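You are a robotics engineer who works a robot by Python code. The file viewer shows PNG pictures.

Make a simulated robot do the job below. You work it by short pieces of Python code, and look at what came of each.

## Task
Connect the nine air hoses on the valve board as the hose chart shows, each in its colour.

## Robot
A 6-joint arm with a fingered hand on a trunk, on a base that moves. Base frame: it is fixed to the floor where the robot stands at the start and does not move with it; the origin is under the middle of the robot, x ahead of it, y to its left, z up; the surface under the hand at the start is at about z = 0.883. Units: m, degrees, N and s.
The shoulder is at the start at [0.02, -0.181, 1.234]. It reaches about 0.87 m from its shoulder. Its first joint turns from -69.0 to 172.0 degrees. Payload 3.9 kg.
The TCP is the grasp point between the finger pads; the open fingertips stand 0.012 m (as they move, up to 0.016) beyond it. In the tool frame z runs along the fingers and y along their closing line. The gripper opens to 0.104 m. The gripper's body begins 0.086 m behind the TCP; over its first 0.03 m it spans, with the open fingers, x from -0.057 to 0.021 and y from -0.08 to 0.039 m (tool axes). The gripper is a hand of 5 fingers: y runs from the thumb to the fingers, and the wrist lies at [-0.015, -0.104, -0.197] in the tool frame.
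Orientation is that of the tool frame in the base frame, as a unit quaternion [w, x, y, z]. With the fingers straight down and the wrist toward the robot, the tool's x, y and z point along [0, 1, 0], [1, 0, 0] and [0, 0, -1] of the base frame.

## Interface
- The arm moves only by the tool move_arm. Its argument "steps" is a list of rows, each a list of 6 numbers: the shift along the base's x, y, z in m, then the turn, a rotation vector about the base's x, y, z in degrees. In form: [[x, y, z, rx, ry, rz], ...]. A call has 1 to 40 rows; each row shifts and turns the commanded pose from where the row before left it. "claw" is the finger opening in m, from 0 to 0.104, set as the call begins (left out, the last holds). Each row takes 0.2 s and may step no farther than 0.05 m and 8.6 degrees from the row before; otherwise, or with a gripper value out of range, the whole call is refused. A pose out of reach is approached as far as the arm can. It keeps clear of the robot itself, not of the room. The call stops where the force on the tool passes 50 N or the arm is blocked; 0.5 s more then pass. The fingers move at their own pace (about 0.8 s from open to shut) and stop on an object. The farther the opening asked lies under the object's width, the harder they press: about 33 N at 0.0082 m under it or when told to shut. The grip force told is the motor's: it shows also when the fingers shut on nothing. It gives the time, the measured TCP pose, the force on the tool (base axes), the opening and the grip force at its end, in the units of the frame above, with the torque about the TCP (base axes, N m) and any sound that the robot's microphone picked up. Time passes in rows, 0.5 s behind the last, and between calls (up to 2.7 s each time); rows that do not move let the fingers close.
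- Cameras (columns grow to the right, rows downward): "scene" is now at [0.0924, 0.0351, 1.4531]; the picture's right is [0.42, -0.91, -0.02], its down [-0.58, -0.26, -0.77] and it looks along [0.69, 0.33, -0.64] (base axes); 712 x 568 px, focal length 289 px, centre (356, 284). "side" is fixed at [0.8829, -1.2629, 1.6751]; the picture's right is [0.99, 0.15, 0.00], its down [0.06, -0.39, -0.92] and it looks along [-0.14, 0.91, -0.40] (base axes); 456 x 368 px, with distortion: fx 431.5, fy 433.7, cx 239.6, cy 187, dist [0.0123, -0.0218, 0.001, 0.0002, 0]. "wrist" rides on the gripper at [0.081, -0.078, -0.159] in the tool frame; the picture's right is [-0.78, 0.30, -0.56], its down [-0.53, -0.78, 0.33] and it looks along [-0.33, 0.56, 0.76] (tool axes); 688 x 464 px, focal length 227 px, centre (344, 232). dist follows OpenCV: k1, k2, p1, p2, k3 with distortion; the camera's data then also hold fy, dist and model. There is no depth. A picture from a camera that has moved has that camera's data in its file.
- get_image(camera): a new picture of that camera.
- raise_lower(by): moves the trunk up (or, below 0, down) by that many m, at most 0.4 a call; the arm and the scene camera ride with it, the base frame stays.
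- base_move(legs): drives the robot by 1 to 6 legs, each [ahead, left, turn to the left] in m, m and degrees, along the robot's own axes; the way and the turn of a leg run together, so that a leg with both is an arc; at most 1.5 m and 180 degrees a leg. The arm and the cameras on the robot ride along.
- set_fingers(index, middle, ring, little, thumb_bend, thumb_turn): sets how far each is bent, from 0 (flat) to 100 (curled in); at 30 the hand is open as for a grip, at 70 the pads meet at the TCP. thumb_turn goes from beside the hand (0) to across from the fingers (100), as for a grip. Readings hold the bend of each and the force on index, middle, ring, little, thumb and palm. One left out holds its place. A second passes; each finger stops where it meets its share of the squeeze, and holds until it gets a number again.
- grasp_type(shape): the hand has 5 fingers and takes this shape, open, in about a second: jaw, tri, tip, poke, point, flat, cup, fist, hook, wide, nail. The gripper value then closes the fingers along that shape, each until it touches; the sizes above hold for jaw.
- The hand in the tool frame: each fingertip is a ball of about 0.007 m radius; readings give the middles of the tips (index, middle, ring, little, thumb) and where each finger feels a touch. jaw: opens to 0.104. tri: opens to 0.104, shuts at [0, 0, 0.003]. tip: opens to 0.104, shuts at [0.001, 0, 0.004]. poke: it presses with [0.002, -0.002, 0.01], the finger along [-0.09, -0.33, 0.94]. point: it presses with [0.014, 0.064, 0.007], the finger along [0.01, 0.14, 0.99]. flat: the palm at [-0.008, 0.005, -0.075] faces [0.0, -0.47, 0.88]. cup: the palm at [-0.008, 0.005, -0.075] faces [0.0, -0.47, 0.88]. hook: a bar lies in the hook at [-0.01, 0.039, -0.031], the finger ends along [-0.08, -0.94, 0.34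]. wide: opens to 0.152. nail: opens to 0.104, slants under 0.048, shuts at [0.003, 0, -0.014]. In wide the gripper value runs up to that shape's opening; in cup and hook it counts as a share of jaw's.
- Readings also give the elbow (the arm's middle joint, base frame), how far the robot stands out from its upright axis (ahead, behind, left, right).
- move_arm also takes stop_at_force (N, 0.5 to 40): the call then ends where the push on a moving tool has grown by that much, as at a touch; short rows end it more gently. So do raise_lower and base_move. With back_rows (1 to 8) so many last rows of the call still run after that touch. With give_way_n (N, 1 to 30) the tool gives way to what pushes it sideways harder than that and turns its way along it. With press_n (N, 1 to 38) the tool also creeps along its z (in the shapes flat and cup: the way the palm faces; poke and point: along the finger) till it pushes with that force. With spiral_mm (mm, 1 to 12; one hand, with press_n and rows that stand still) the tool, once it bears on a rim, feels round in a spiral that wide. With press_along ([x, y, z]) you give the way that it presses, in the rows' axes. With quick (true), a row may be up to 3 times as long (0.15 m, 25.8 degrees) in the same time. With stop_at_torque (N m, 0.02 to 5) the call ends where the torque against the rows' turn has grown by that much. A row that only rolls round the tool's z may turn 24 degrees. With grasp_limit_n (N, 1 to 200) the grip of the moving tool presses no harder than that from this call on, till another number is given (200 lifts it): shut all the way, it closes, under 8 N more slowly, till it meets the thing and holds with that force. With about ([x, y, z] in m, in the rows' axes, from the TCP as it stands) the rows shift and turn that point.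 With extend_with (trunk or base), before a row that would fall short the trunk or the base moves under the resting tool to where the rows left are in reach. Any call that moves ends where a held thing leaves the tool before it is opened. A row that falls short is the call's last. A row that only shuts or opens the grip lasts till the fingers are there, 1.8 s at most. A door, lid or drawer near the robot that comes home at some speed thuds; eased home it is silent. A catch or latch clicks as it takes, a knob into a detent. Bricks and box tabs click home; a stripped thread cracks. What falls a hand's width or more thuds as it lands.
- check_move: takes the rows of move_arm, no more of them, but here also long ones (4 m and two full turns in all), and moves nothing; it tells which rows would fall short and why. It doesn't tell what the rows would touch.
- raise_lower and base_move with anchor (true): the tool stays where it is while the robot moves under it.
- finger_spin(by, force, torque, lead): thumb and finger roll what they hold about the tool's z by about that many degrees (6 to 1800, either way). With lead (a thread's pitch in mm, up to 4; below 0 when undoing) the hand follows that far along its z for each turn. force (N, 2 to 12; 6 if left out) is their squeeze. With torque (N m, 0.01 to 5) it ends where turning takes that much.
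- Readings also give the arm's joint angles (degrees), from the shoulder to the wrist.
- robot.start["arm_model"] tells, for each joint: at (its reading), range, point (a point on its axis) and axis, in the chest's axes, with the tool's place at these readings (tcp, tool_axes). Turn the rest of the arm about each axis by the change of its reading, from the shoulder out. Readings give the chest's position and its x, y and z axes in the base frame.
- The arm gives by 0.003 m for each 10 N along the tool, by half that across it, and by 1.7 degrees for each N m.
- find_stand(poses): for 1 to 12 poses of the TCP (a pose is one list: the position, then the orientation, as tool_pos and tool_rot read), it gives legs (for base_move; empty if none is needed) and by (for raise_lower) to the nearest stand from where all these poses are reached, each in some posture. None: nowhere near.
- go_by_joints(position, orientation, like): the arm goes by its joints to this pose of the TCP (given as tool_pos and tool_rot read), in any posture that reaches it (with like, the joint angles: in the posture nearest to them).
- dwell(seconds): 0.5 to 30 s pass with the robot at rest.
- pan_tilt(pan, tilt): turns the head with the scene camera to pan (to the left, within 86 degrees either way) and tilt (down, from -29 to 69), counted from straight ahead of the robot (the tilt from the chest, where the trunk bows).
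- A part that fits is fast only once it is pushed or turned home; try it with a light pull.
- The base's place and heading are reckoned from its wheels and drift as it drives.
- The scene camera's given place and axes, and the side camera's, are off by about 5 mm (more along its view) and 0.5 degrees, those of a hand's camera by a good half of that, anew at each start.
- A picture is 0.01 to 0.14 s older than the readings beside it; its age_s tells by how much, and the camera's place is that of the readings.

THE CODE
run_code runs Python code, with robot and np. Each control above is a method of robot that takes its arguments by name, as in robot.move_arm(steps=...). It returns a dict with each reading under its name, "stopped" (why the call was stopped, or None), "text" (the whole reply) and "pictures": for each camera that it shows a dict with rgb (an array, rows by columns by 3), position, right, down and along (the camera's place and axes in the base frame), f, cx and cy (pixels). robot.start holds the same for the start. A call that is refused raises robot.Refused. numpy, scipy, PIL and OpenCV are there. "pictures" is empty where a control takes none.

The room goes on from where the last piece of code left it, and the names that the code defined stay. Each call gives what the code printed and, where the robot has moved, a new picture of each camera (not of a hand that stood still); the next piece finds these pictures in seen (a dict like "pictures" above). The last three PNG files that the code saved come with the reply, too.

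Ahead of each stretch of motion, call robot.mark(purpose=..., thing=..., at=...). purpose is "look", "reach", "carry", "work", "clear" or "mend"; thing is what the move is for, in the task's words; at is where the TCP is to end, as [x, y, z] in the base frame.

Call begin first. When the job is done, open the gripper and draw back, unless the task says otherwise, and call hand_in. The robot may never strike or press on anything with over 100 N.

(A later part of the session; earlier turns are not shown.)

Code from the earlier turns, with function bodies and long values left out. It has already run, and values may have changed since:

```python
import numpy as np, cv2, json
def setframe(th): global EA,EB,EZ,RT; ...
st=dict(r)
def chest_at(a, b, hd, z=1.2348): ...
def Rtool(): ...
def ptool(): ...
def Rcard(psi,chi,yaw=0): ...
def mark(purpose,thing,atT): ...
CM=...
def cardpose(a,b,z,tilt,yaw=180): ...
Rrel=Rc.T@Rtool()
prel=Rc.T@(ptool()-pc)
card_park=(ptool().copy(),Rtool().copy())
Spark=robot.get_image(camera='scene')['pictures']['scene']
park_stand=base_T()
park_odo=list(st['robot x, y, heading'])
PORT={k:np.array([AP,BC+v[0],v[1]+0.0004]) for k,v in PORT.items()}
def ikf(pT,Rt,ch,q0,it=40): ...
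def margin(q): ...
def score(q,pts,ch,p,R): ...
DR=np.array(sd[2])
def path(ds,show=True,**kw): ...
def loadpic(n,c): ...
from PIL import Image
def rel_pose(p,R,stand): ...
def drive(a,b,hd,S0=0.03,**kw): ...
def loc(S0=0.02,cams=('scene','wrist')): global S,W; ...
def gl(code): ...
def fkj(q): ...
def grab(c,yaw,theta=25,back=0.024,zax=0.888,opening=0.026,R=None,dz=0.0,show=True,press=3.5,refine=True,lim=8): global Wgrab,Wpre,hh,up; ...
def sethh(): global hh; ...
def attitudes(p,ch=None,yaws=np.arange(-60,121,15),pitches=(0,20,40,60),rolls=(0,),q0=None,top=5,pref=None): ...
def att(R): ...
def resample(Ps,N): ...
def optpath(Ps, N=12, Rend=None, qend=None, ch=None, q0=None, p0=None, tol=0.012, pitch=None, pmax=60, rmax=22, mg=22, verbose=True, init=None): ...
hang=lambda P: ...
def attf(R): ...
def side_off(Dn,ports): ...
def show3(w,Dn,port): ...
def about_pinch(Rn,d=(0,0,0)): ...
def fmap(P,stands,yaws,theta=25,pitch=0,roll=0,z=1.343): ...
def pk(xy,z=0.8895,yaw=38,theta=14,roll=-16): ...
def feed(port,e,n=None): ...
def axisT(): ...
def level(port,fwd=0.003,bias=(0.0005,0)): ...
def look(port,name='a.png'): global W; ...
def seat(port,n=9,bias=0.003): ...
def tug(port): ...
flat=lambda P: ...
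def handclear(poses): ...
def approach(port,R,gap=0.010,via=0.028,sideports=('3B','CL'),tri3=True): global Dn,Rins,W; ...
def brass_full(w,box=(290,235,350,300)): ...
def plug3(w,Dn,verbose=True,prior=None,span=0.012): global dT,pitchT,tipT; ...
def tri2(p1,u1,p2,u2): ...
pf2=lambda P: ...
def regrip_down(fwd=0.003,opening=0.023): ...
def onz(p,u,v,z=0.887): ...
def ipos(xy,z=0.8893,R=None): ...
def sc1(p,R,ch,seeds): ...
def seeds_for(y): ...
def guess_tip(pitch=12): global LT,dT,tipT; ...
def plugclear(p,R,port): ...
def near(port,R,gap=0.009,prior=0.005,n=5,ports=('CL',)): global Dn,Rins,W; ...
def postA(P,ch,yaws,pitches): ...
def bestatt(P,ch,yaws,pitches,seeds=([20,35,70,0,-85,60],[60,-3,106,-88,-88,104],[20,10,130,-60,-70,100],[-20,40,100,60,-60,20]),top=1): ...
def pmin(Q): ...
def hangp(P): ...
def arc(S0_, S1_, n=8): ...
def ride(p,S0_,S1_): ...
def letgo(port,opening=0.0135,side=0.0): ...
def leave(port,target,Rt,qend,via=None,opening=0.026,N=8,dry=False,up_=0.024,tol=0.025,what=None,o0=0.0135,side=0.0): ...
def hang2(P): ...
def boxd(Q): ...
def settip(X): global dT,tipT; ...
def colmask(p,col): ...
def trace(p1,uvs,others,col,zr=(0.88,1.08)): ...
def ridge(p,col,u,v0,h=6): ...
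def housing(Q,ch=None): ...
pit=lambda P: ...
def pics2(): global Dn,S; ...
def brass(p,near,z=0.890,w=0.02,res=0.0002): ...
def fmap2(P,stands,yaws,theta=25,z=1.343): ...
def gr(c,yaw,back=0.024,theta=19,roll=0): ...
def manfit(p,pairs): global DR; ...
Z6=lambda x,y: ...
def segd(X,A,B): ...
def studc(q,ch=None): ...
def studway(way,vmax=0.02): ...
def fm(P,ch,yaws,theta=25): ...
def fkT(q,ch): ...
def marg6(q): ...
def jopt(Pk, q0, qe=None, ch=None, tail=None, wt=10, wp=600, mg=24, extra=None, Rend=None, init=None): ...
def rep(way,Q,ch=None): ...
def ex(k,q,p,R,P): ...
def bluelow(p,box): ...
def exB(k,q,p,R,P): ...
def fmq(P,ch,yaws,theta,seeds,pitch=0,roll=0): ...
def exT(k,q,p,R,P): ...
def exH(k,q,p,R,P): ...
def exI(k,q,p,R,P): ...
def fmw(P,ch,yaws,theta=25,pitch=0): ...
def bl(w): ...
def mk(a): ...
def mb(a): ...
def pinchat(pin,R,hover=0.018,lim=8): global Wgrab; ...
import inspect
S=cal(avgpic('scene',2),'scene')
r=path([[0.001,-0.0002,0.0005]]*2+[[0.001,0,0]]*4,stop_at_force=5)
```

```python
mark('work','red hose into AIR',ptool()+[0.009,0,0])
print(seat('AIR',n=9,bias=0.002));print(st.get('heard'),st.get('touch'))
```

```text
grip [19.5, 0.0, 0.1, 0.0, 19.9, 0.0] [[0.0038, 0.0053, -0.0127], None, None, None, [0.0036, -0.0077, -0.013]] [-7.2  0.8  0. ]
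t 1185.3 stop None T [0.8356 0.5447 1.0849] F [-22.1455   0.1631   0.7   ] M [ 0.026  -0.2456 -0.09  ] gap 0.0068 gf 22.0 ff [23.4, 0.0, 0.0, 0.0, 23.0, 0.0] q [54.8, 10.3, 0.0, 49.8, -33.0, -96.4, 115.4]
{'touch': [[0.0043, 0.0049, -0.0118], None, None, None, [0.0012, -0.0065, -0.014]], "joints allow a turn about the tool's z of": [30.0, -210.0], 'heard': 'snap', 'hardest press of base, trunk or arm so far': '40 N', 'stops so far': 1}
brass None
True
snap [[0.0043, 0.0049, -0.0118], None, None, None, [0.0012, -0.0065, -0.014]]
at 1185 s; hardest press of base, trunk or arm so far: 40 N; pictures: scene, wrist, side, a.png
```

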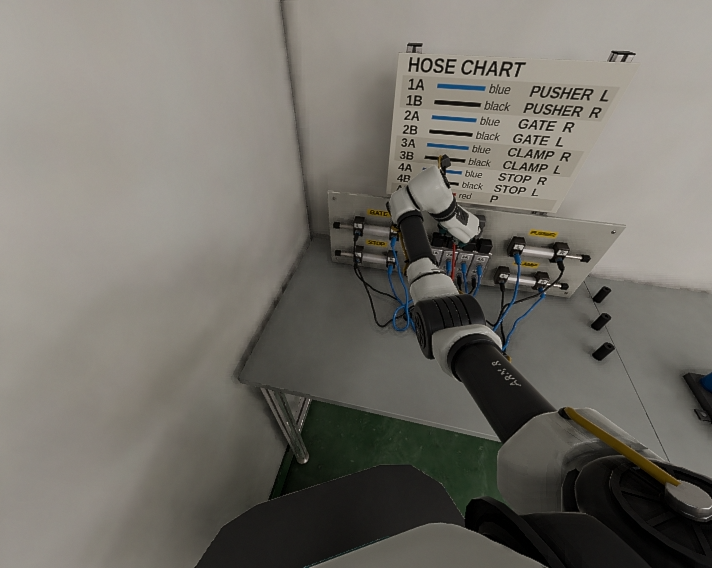

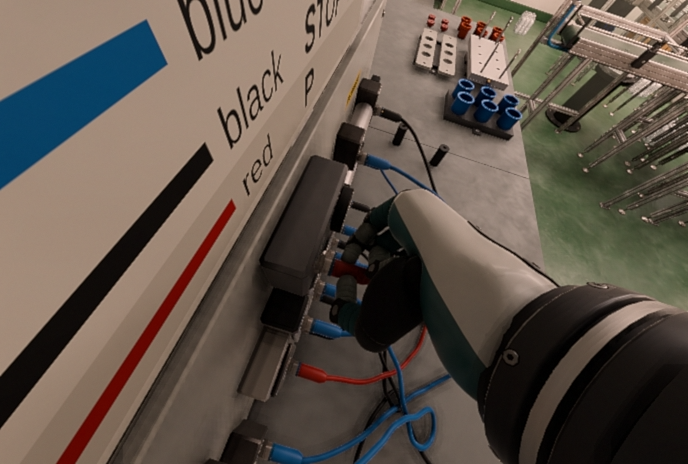

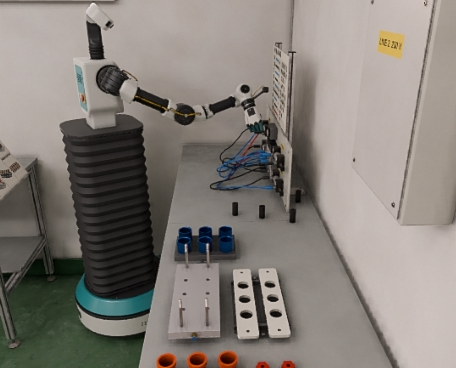

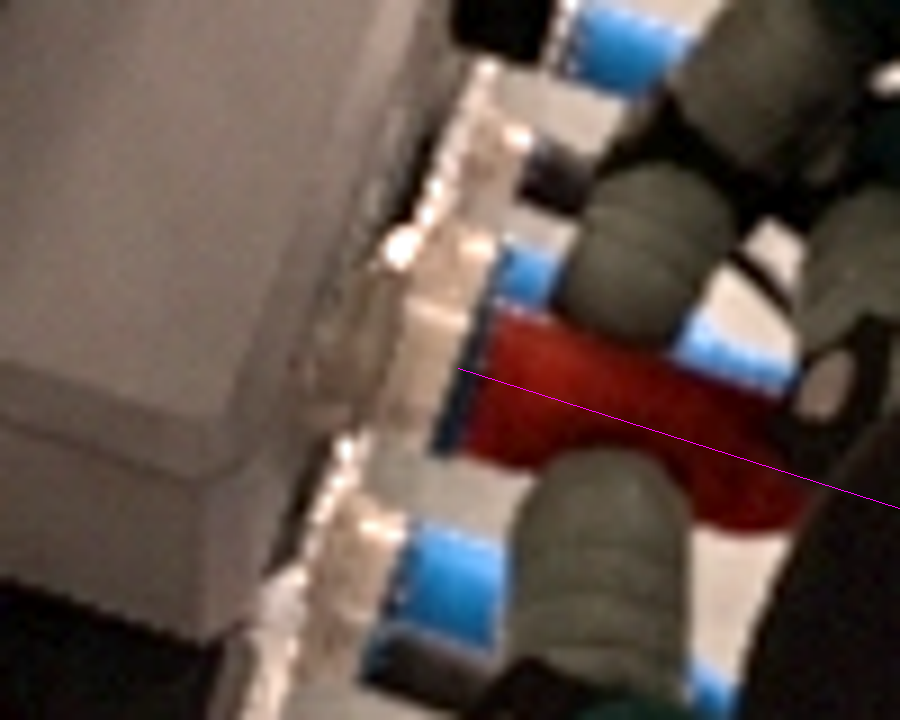

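```python
F=np.array(st['wrist_force'])@RT;d=np.array([-(max(-F[0],0)*0.00055+0.004),F[1]*0.0005,F[2]*0.0004])
mark('work','light pull on the hose at AIR',ptool()+[-0.003,0,0])
r=path([d/4]*4+[[0,0,0]]*2);print('pull',(np.array(r['mean force'])@RT).round(1));look('AIR')
```

```text
t 1186.5 stop None T [0.8318 0.5464 1.0838] F [ 5.0661 -2.3226  1.1   ] M [-0.0131  0.0658  0.    ] gap 0.0061 gf 21.6 ff [22.0, 0.0, 0.0, 0.0, 19.6, 0.1] q [52.4, 10.1, 0.0, 55.2, -33.1, -98.5, 114.1]
{'mean force': [4.5, -0.49, 1.01], 'touch': [[0.0042, 0.0044, -0.013], None, None, None, [0.0029, -0.0077, -0.0156]], "joints allow a turn about the tool's z of": [40.0, -220.0], 'hardest press of base, trunk or arm so far': '40 N', 'stops so far': 1}
pull [ 4.2 -1.7  1. ]
brass None
at 1187 s; hardest press of base, trunk or arm so far: 40 N; pictures: scene, wrist, side, a.png
```

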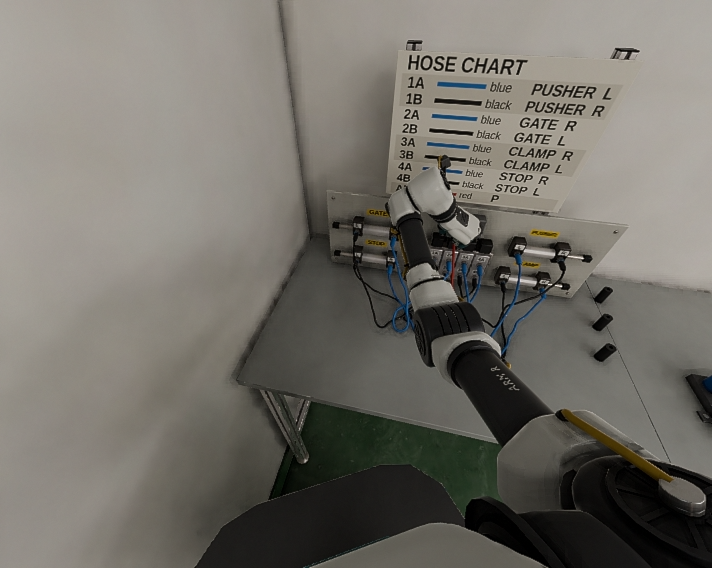

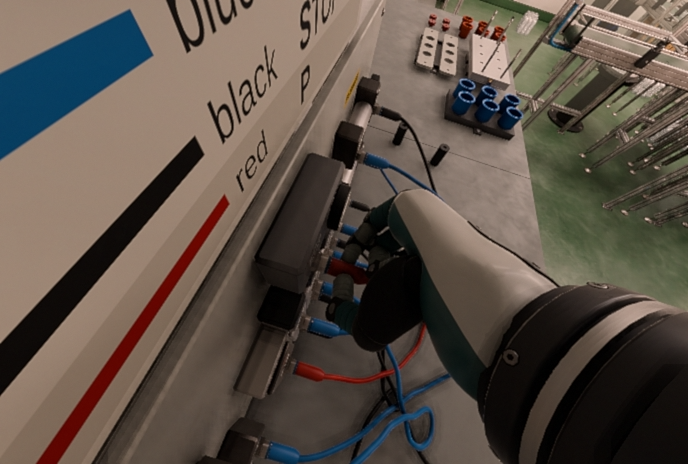

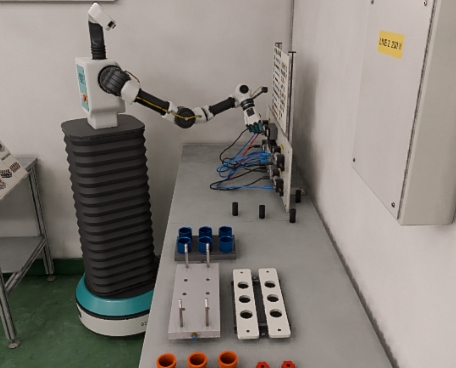

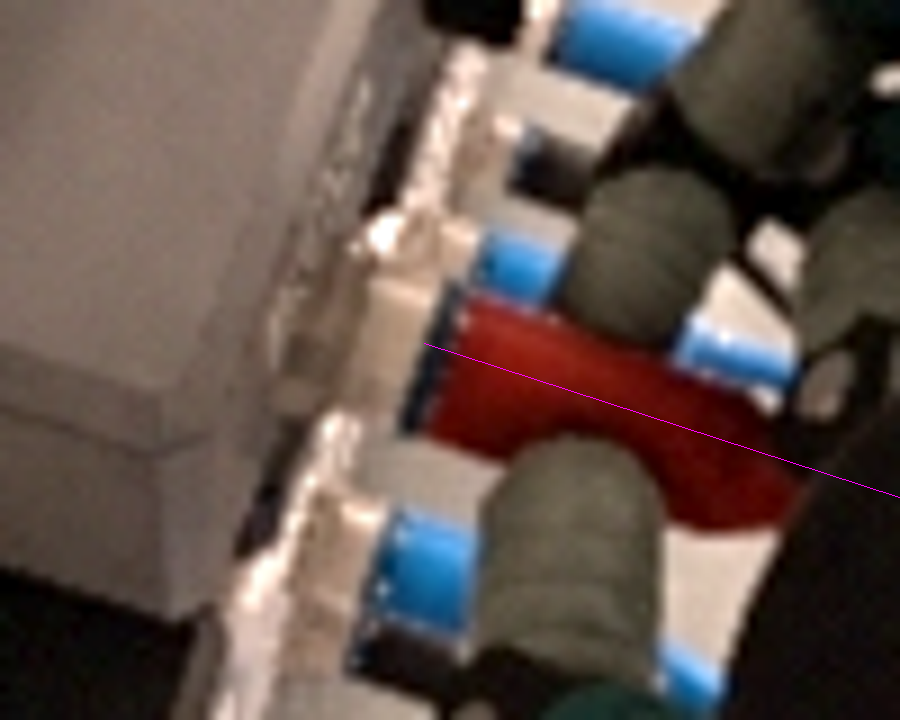

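```python
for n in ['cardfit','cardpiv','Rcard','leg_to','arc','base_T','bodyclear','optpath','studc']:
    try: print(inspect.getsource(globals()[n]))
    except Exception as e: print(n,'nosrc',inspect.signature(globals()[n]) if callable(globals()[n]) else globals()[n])
print('card_park',card_park);print('park_stand',park_stand);print('CM',CM);print(type(Spark))
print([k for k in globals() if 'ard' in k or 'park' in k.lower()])
Image.fromarray(Spark['rgb']).resize((1424,1136),Image.LANCZOS).save('a.png')
Image.fromarray(robot.start['pictures']['scene']['rgb']).resize((1424,1136),Image.LANCZOS).save('b.png')
Image.fromarray(robot.start['pictures']['side']['rgb']).resize((1368,1104),Image.LANCZOS).save('c.png')
```

```text
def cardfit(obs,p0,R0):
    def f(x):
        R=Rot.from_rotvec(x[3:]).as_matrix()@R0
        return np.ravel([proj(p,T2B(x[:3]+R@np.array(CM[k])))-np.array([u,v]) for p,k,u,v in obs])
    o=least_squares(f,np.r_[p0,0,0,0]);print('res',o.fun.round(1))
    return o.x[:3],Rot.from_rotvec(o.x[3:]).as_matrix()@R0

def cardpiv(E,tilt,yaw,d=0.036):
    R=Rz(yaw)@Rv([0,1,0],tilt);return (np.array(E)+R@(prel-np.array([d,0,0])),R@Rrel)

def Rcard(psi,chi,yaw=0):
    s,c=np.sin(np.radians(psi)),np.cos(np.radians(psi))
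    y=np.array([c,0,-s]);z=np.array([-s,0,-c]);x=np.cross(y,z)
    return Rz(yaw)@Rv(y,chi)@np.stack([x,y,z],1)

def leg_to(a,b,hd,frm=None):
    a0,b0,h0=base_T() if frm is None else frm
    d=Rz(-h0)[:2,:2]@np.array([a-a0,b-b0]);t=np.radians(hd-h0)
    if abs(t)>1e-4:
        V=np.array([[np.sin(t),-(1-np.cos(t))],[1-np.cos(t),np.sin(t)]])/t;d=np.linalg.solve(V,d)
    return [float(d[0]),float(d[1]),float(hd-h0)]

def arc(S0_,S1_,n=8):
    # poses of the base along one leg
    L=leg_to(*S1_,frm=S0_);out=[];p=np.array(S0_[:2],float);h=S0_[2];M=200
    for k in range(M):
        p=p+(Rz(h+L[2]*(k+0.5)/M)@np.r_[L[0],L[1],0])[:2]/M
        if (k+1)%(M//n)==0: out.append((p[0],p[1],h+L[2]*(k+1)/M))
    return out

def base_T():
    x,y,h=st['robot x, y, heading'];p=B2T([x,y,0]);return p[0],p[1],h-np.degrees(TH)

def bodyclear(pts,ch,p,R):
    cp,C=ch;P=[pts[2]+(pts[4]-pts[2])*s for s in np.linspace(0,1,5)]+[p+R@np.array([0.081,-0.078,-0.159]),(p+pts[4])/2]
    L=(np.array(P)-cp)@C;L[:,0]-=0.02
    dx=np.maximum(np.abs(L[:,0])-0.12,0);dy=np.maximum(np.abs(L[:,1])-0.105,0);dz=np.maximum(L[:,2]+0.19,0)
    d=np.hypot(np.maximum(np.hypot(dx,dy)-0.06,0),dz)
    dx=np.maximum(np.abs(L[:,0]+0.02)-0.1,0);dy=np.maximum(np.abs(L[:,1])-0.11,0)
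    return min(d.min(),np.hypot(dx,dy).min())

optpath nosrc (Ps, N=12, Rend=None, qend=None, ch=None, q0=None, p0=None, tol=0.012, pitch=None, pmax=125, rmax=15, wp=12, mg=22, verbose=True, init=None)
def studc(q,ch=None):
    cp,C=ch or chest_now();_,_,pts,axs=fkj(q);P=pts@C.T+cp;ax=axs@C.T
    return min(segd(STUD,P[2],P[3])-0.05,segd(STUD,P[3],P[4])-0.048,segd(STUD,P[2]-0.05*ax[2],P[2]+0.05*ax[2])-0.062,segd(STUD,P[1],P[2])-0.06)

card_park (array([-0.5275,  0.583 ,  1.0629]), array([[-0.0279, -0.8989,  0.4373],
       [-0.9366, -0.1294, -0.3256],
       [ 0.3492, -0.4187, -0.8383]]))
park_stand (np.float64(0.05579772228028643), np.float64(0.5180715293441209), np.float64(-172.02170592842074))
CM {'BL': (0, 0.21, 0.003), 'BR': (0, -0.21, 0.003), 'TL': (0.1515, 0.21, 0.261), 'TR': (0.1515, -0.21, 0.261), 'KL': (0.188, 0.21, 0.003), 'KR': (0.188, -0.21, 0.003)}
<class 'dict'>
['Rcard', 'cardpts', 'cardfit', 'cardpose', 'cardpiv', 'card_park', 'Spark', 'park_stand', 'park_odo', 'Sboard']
at 1187 s; hardest press of base, trunk or arm so far: 40 N; pictures: a.png, b.png, c.png
```

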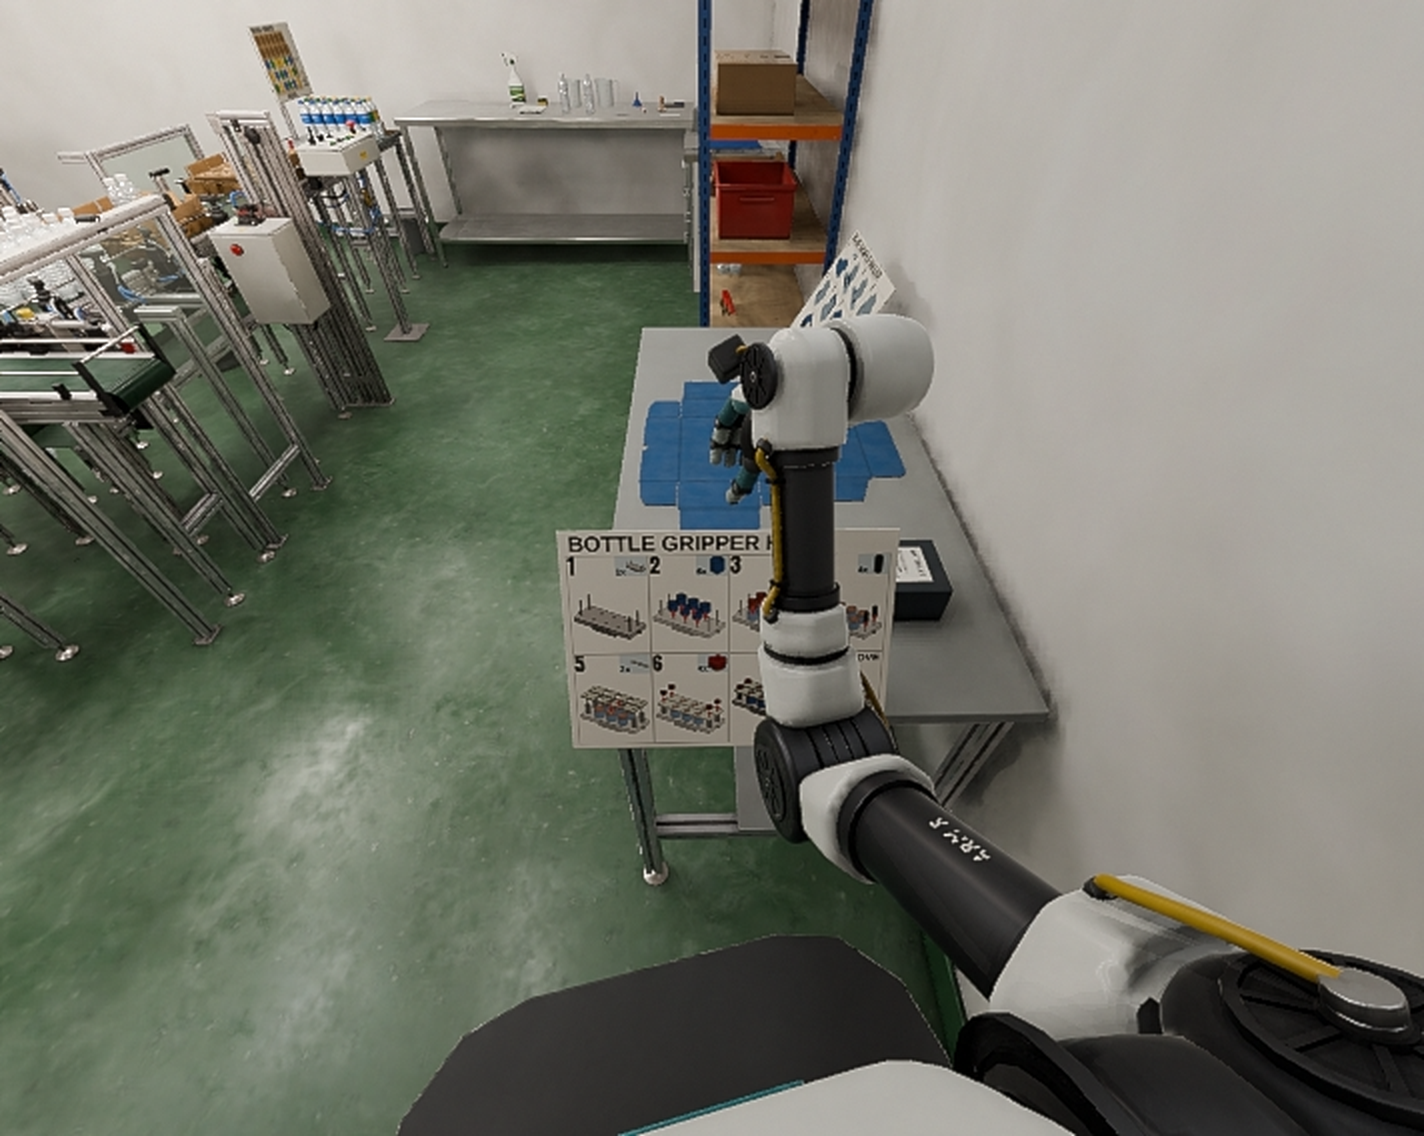

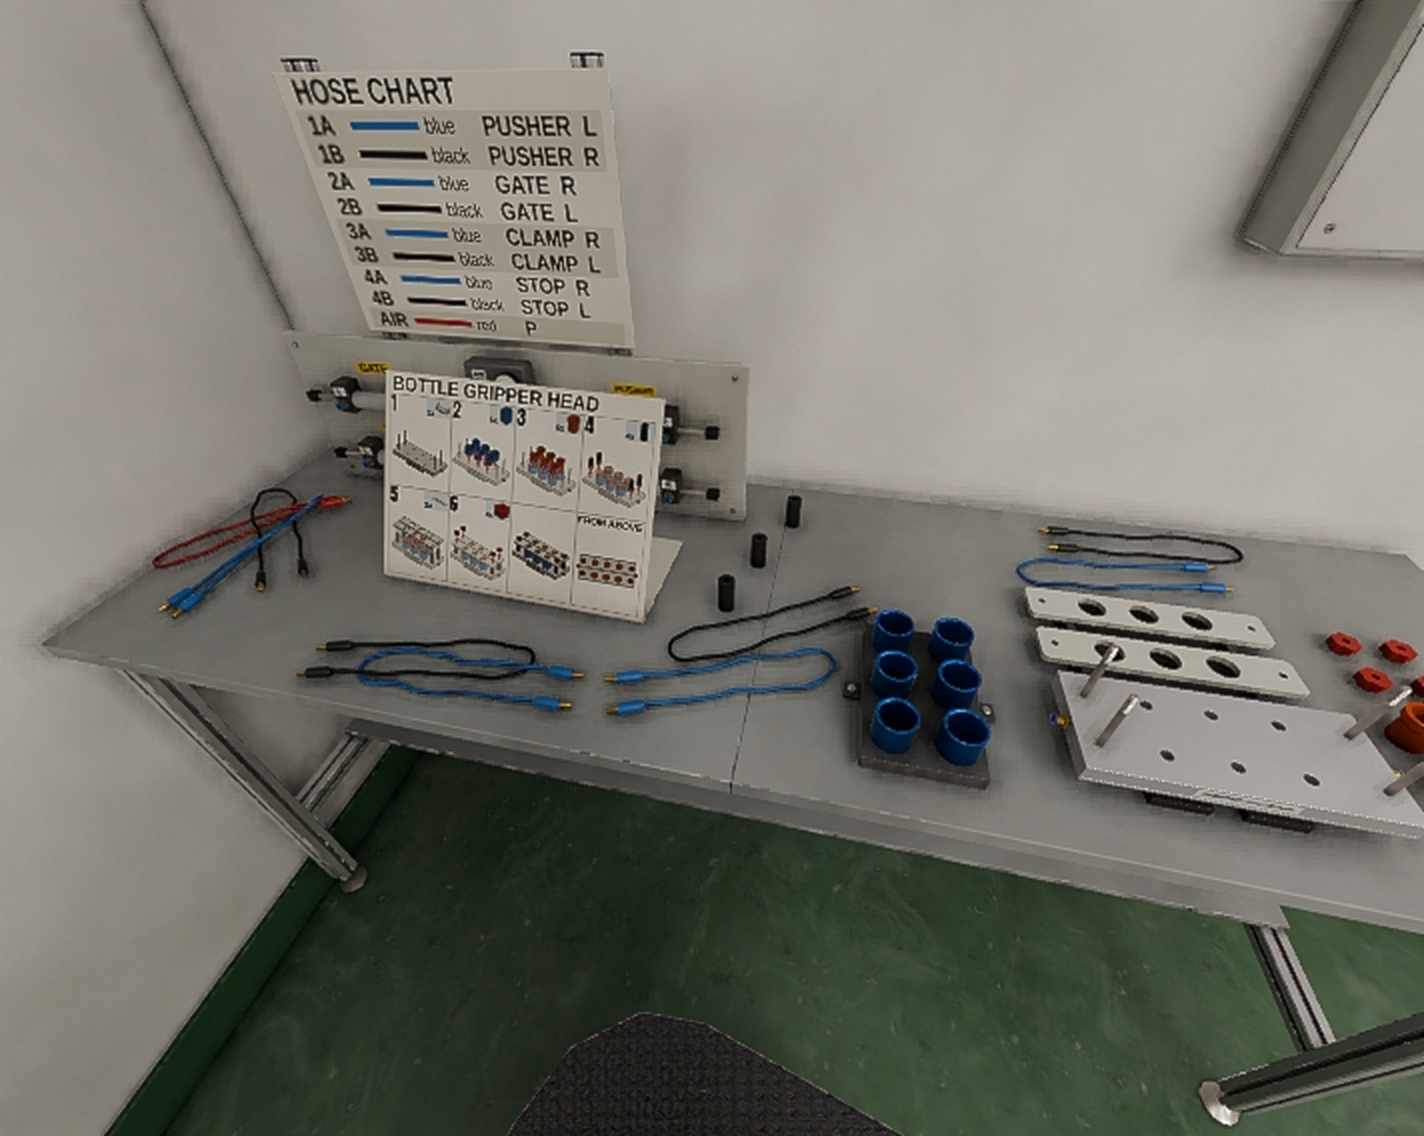

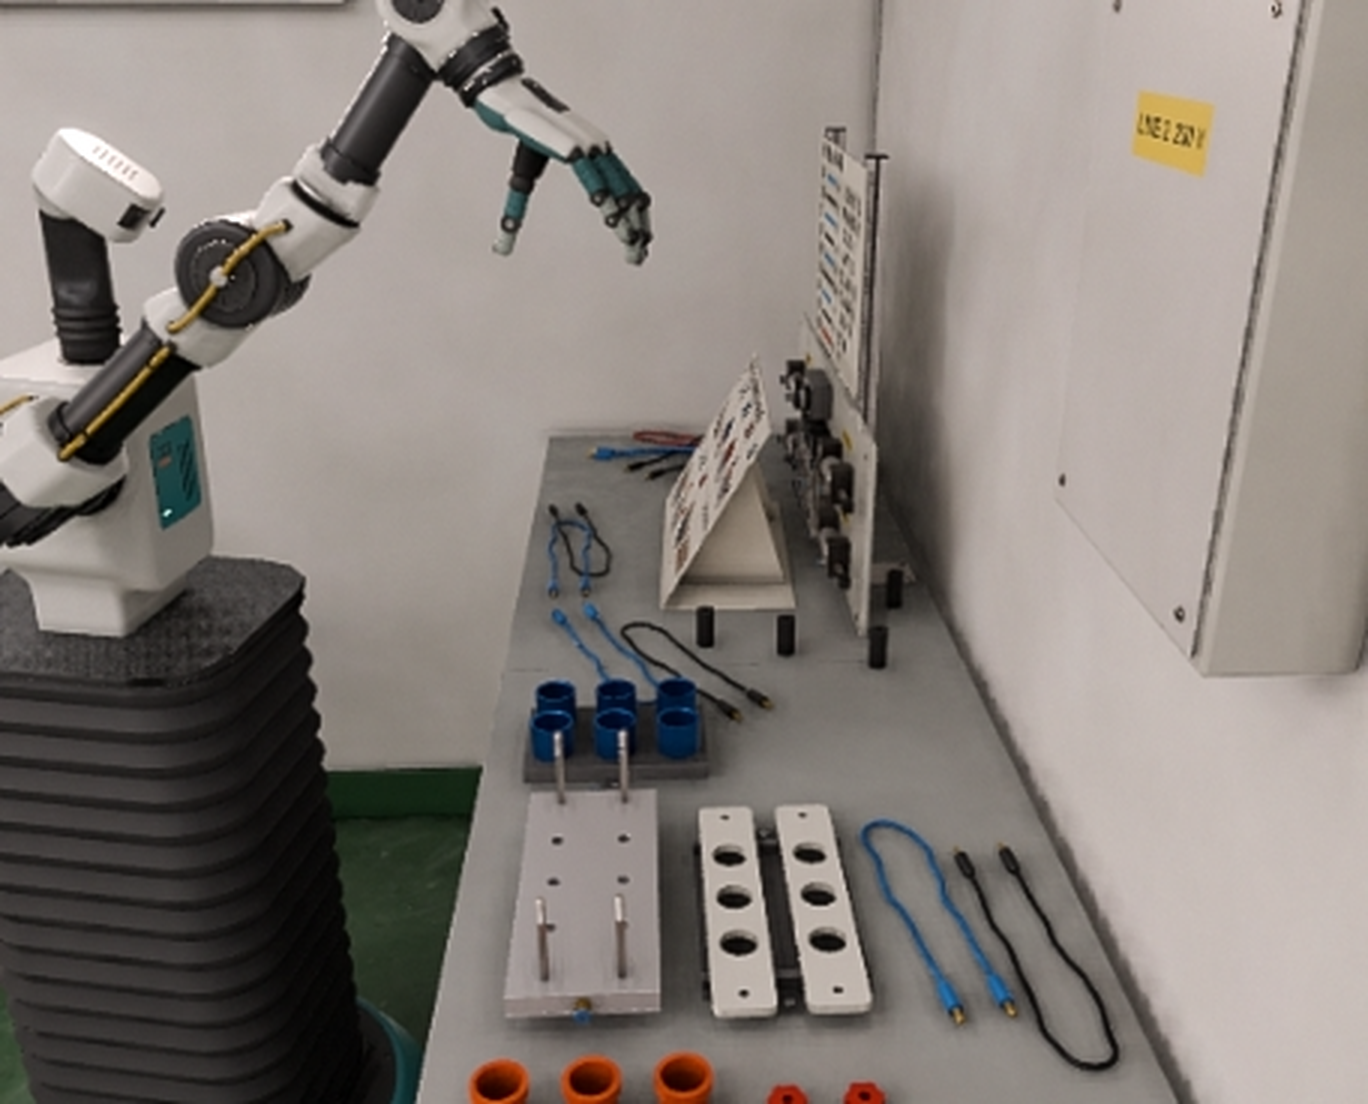

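```python
pics={k:v for k,v in globals().items() if isinstance(v,dict) and 'rgb' in v}
print([(k,v['rgb'].shape[:2]) for k,v in pics.items()])
ims=[]
for k,v in pics.items():
    im=np.array(Image.fromarray(v['rgb']).resize((228,184)));cv2.putText(im,k,(3,14),0,0.5,(255,255,0));ims.append(im)
while len(ims)%8: ims.append(np.zeros_like(ims[0]))
Image.fromarray(np.vstack([np.hstack(ims[i:i+8]) for i in range(0,len(ims),8)])).save('a.png')
D0=robot.start['pictures']['side'];Image.fromarray(D0['rgb']).crop((210,105,300,215)).resize((900,1100),Image.BICUBIC).save('b.png')
W0_=robot.start['pictures']['wrist'];Image.fromarray(W0_['rgb']).resize((1376,928),Image.BICUBIC).save('c.png')
```

```text
[('S', (568, 712)), ('D', (368, 456)), ('W', (464, 688)), ('W3', (464, 688)), ('D3', (368, 456)), ('Dc', (368, 456)), ('W5', (464, 688)), ('W5r', (464, 688)), ('W6', (464, 688)), ('S6', (568, 712)), ('S7', (568, 712)), ('W7', (464, 688)), ('w', (464, 688)), ('S8', (568, 712)), ('W8', (464, 688)), ('S9', (568, 712)), ('W9', (464, 688)), ('Spark', (568, 712)), ('S10', (568, 712)), ('W10', (464, 688)), ('Wc', (464, 688)), ('S11', (568, 712)), ('Sc', (568, 712)), ('Sref', (568, 712)), ('W11', (464, 688)), ('Wg', (464, 688)), ('Wg_raw', (464, 688)), ('S12', (568, 712)), ('W13', (464, 688)), ('W14', (464, 688)), ('W15', (464, 688)), ('S15', (568, 712)), ('D15', (368, 456)), ('W16', (464, 688)), ('W17', (464, 688)), ('S17', (568, 712)), ('Wa', (464, 688)), ('Wb', (464, 688)), ('WT', (464, 688)), ('Wr', (464, 688)), ('Sr', (568, 712)), ('Dr', (368, 456)), ('Wq', (464, 688)), ('Dq', (368, 456)), ('Sa', (568, 712)), ('Wprev', (464, 688)), ('Wgrab', (464, 688)), ('Da', (368, 456)), ('Dn', (368, 456)), ('W1', (464, 688)), ('W2', (464, 688)), ('w0', (464, 688)), ('Wk', (464, 688)), ('Wpre', (464, 688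)), ('seen_s', (568, 712)), ('W0', (464, 688)), ('Ds', (368, 456)), ('Dk', (368, 456)), ('S0p', (568, 712)), ('Wd', (464, 688)), ('We', (464, 688)), ('Wf', (464, 688)), ('Sboard', (568, 712)), ('D1', (368, 456))]
at 1187 s; hardest press of base, trunk or arm so far: 40 N; pictures: a.png, b.png, c.png
```

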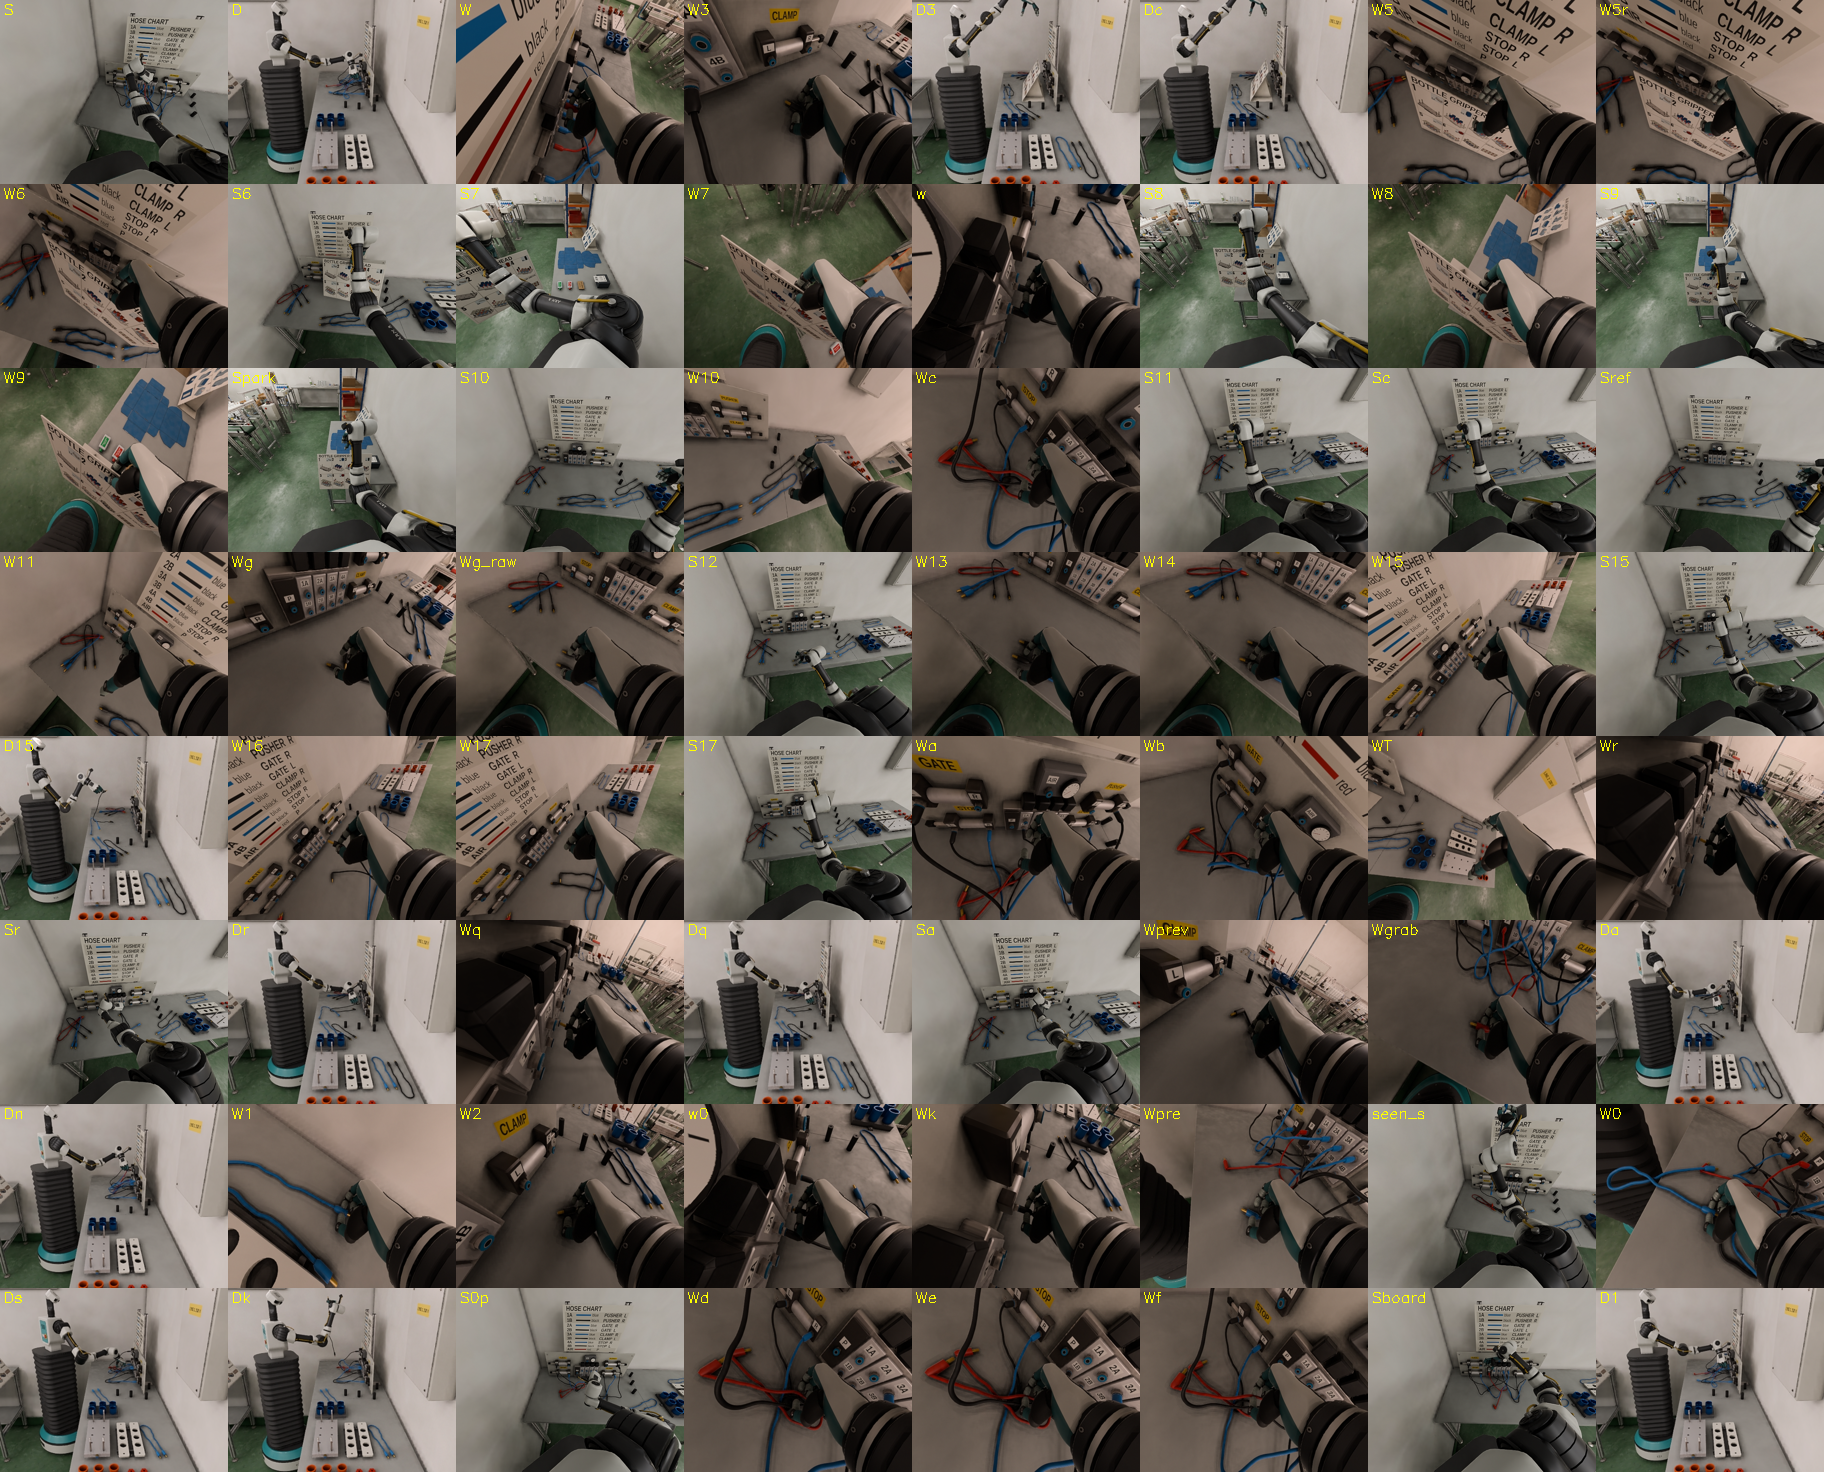

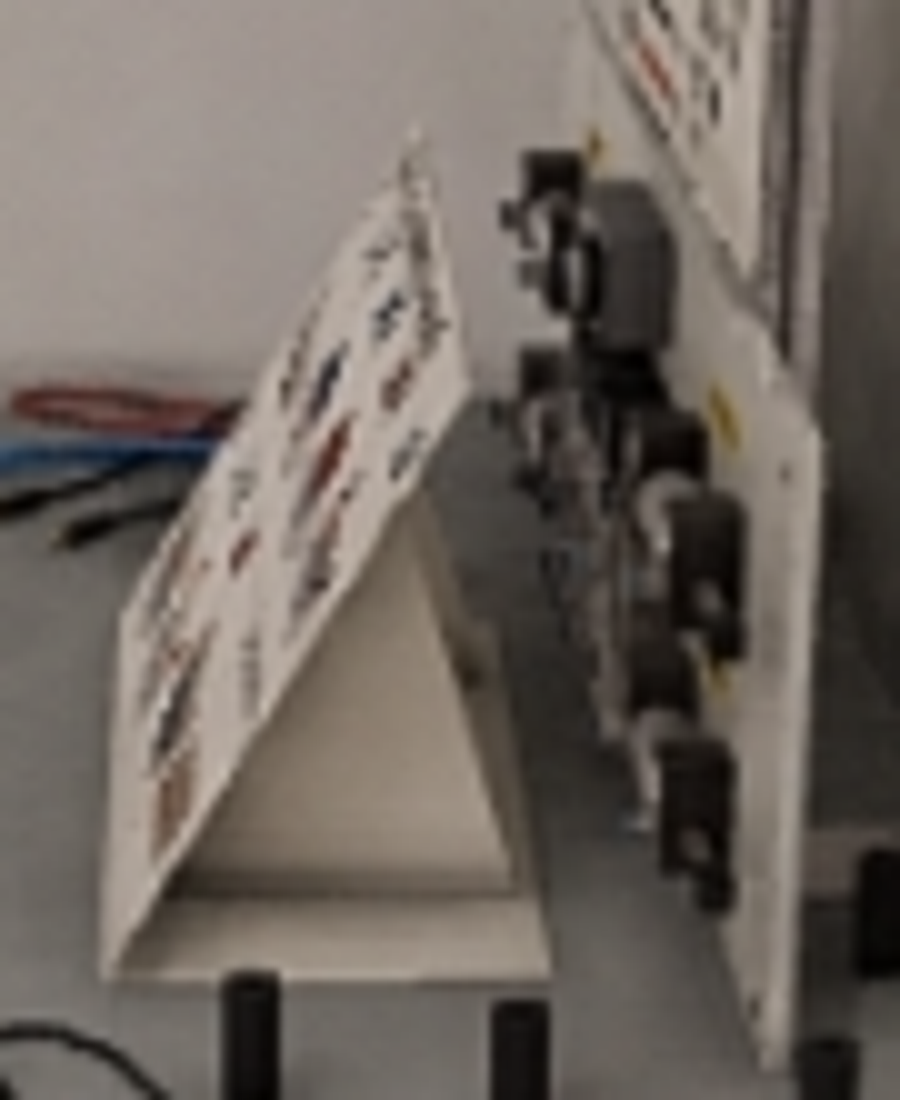

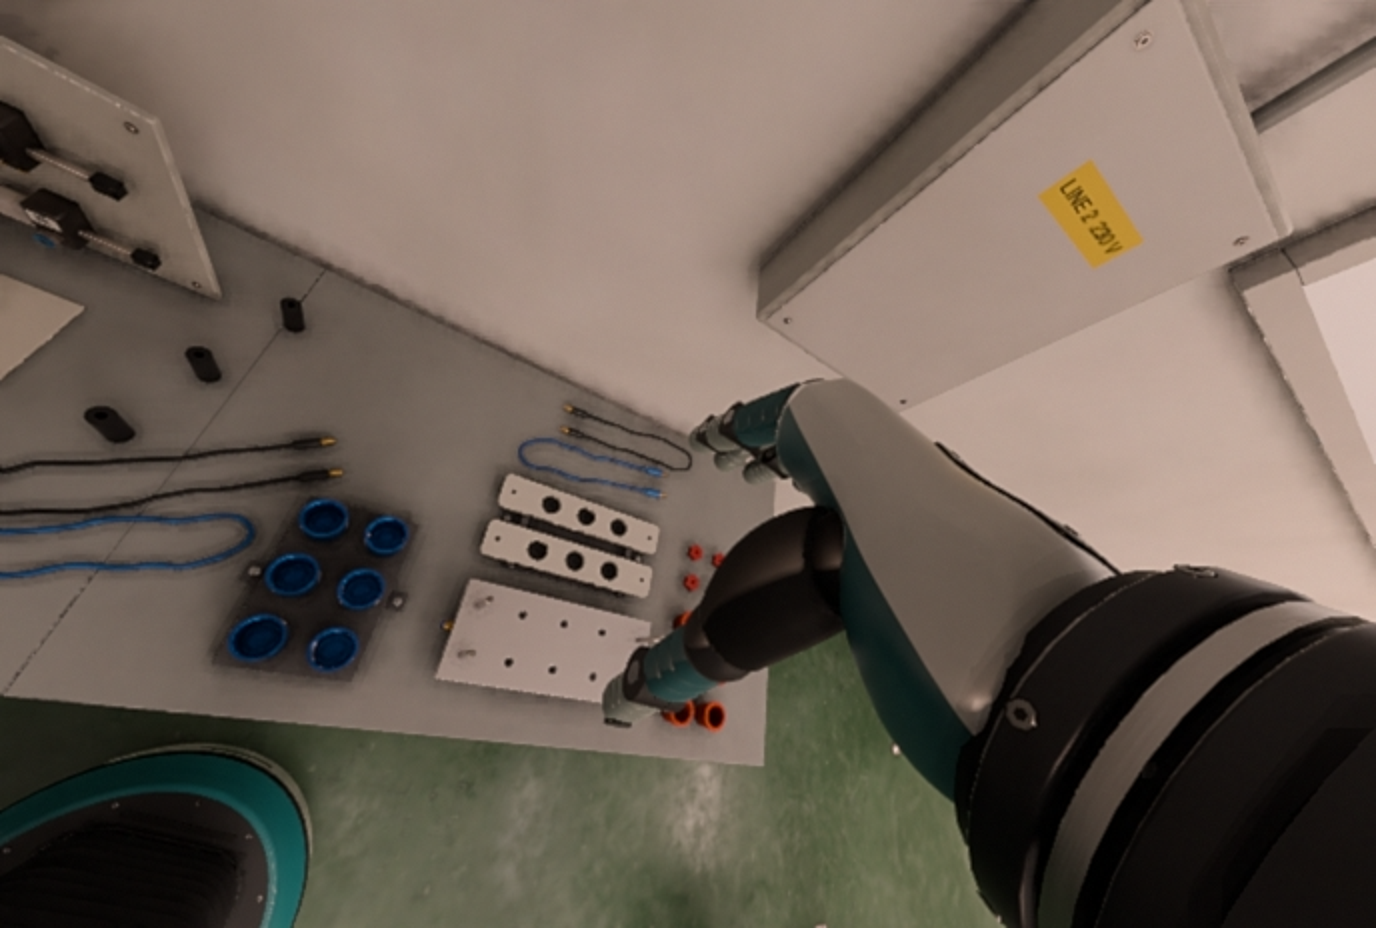

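```python
print('cam z park',Spark['position'][2],'now',S['position'][2],'park_odo',park_odo,st['robot x, y, heading'],'DR',DR)
print({k:st[k] for k in st if 'out' in k or 'head' in k or 'trunk' in k})
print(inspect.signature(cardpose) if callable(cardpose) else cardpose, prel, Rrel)
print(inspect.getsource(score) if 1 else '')
ch0=chest_at(0,0,0,1.3405);sh=fkT([0,20,60,0,-90,0],ch0)[2][1];print('shoulder',sh)
seeds=[[30,20,60,-20,-100,30],[20,40,70,20,-100,10],[40,10,50,-30,-100,50]]
def scC(p,R,ch):
    return sc1(np.array(p),R,ch,seeds)
for psi,chi in ((14,18),(5,18),(14,10),(5,10)):
  print('psi,chi',psi,chi)
  for y in (0.05,-0.05,-0.15,-0.25):
    row=[]
    for x in (0.50,0.55,0.60,0.65,0.70,0.75):
        o=[]
        for z in (1.063,1.125):
            s,q=scC((x,y,z),Rcard(psi,chi,0),ch0);o.append('  .' if q is None else '%3d'%s)
        row.append('/'.join(o))
    print(y,row)
```

```text
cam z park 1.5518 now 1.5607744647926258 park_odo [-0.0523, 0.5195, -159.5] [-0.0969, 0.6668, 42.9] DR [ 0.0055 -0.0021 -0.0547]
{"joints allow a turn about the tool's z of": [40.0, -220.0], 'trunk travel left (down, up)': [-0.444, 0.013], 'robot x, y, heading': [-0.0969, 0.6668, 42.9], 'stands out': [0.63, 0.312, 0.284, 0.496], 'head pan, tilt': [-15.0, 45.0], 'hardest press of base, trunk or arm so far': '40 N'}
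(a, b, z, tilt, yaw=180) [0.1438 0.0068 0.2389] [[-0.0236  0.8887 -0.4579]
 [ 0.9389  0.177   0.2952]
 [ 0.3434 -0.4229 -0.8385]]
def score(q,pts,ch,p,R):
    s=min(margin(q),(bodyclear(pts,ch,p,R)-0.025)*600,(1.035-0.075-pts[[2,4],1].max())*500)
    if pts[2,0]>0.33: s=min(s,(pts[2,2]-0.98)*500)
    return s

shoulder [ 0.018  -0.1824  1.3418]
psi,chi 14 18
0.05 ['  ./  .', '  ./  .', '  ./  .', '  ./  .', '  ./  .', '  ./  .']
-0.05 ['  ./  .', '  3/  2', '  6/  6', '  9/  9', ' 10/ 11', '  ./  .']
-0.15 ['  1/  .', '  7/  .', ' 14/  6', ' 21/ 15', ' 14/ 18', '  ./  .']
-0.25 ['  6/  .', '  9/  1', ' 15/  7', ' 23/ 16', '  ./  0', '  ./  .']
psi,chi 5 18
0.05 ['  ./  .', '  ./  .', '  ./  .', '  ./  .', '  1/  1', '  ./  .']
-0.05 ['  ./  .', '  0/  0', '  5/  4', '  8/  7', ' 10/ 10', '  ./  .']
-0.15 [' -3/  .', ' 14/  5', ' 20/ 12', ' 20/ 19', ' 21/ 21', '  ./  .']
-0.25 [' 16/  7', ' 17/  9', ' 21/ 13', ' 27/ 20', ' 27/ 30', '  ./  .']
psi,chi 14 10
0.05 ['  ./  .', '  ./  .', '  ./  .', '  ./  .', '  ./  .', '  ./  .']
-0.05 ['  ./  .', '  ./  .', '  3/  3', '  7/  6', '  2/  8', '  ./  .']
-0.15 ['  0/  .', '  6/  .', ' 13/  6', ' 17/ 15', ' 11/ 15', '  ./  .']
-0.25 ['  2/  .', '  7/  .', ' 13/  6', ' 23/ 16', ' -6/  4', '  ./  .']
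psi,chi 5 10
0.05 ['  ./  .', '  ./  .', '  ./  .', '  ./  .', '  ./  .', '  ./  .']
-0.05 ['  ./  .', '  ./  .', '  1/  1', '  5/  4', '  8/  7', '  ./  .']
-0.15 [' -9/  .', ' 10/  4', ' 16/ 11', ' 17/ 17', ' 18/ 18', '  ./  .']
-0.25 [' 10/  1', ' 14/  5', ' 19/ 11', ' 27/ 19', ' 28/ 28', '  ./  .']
at 1187 s; hardest press of base, trunk or arm so far: 40 N; pictures: none, as the robot has not moved
```

```python
seeds=[[30,20,60,-20,-100,30],[20,50,70,20,-100,10],[30,70,50,40,-100,0]]
Pg=np.array([-0.5275,0.583,1.063])
print('park grasp');res=[]
for h in (-183,-170,-160,-150,-140):
    for a in (0.03,0.06):
        row=[]
        for b in (0.34,0.38,0.42,0.46,0.50,0.54):
            ch=chest_at(a,b,h,1.3405);ss=[]
            for P,R in ((Pg+[0,0,0.06],Rcard(12,18,177)),(Pg,Rcard(12,18,177)),(Pg+[0.055,0,0.12],Rcard(2,18,177))):
                q=None;best=-99
                for sd in seeds:
                    q,e,pts=ikf(P,R,ch,sd)
                    if e<2e-3 and q[4]<0: best=max(best,margin(q))
                ss.append(best)
            row.append('%3d/%3d/%3d'%tuple(ss))
        print(h,a,row)
```

```text
park grasp
-183 0.03 ['  4/ 11/-99', '  3/ 10/-99', '  2/ 10/-99', '  3/ 10/-99', '  3/  4/-99', '-99/-99/-99']
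-183 0.06 ['  8/ 15/  1', '  7/ 14/-99', '  7/ 14/-99', '  8/ 11/  0', '  5/  6/-99', '  0/  0/-99']
-170 0.03 ['  9/ 17/ 14', '  4/ 13/  9', '  1/  9/-99', '-99/  8/-99', '-99/  8/-99', '  1/  9/-99']
-170 0.06 ['  9/ 17/ 18', '  6/ 14/  6', '  4/ 12/-99', '  3/ 11/-99', '  3/ 11/-99', '  4/ 12/-99']
-160 0.03 ['-99/ 29/-99', ' 25/ 27/-99', ' 14/ 21/-99', '  4/ 13/  4', '-99/  8/-99', '-99/  7/-99']
-160 0.06 [' 30/ 36/-99', ' 20/ 26/-99', ' 11/ 19/ 10', '  5/ 14/  4', '  2/ 11/-99', '  1/ 10/-99']
-150 0.03 ['-99/-99/-99', '-99/-99/-99', '-99/-99/-99', '-99/-99/-99', ' 16/ 19/-99', '  3/ 12/-99']
-150 0.06 ['-99/-99/-99', '-99/-99/-99', '-99/-99/-99', ' 22/ 25/-99', ' 15/ 22/-99', '  5/ 14/-99']
-140 0.03 ['-99/-99/-99', '-99/-99/-99', '-99/-99/-99', '-99/-99/-99', '-99/-99/-99', '-99/-99/-99']
-140 0.06 ['-99/-99/-99', '-99/-99/-99', '-99/-99/-99', '-99/-99/-99', '-99/-99/-99', '-99/-99/-99']
at 1187 s; hardest press of base, trunk or arm so far: 40 N; pictures: none, as the robot has not moved
```

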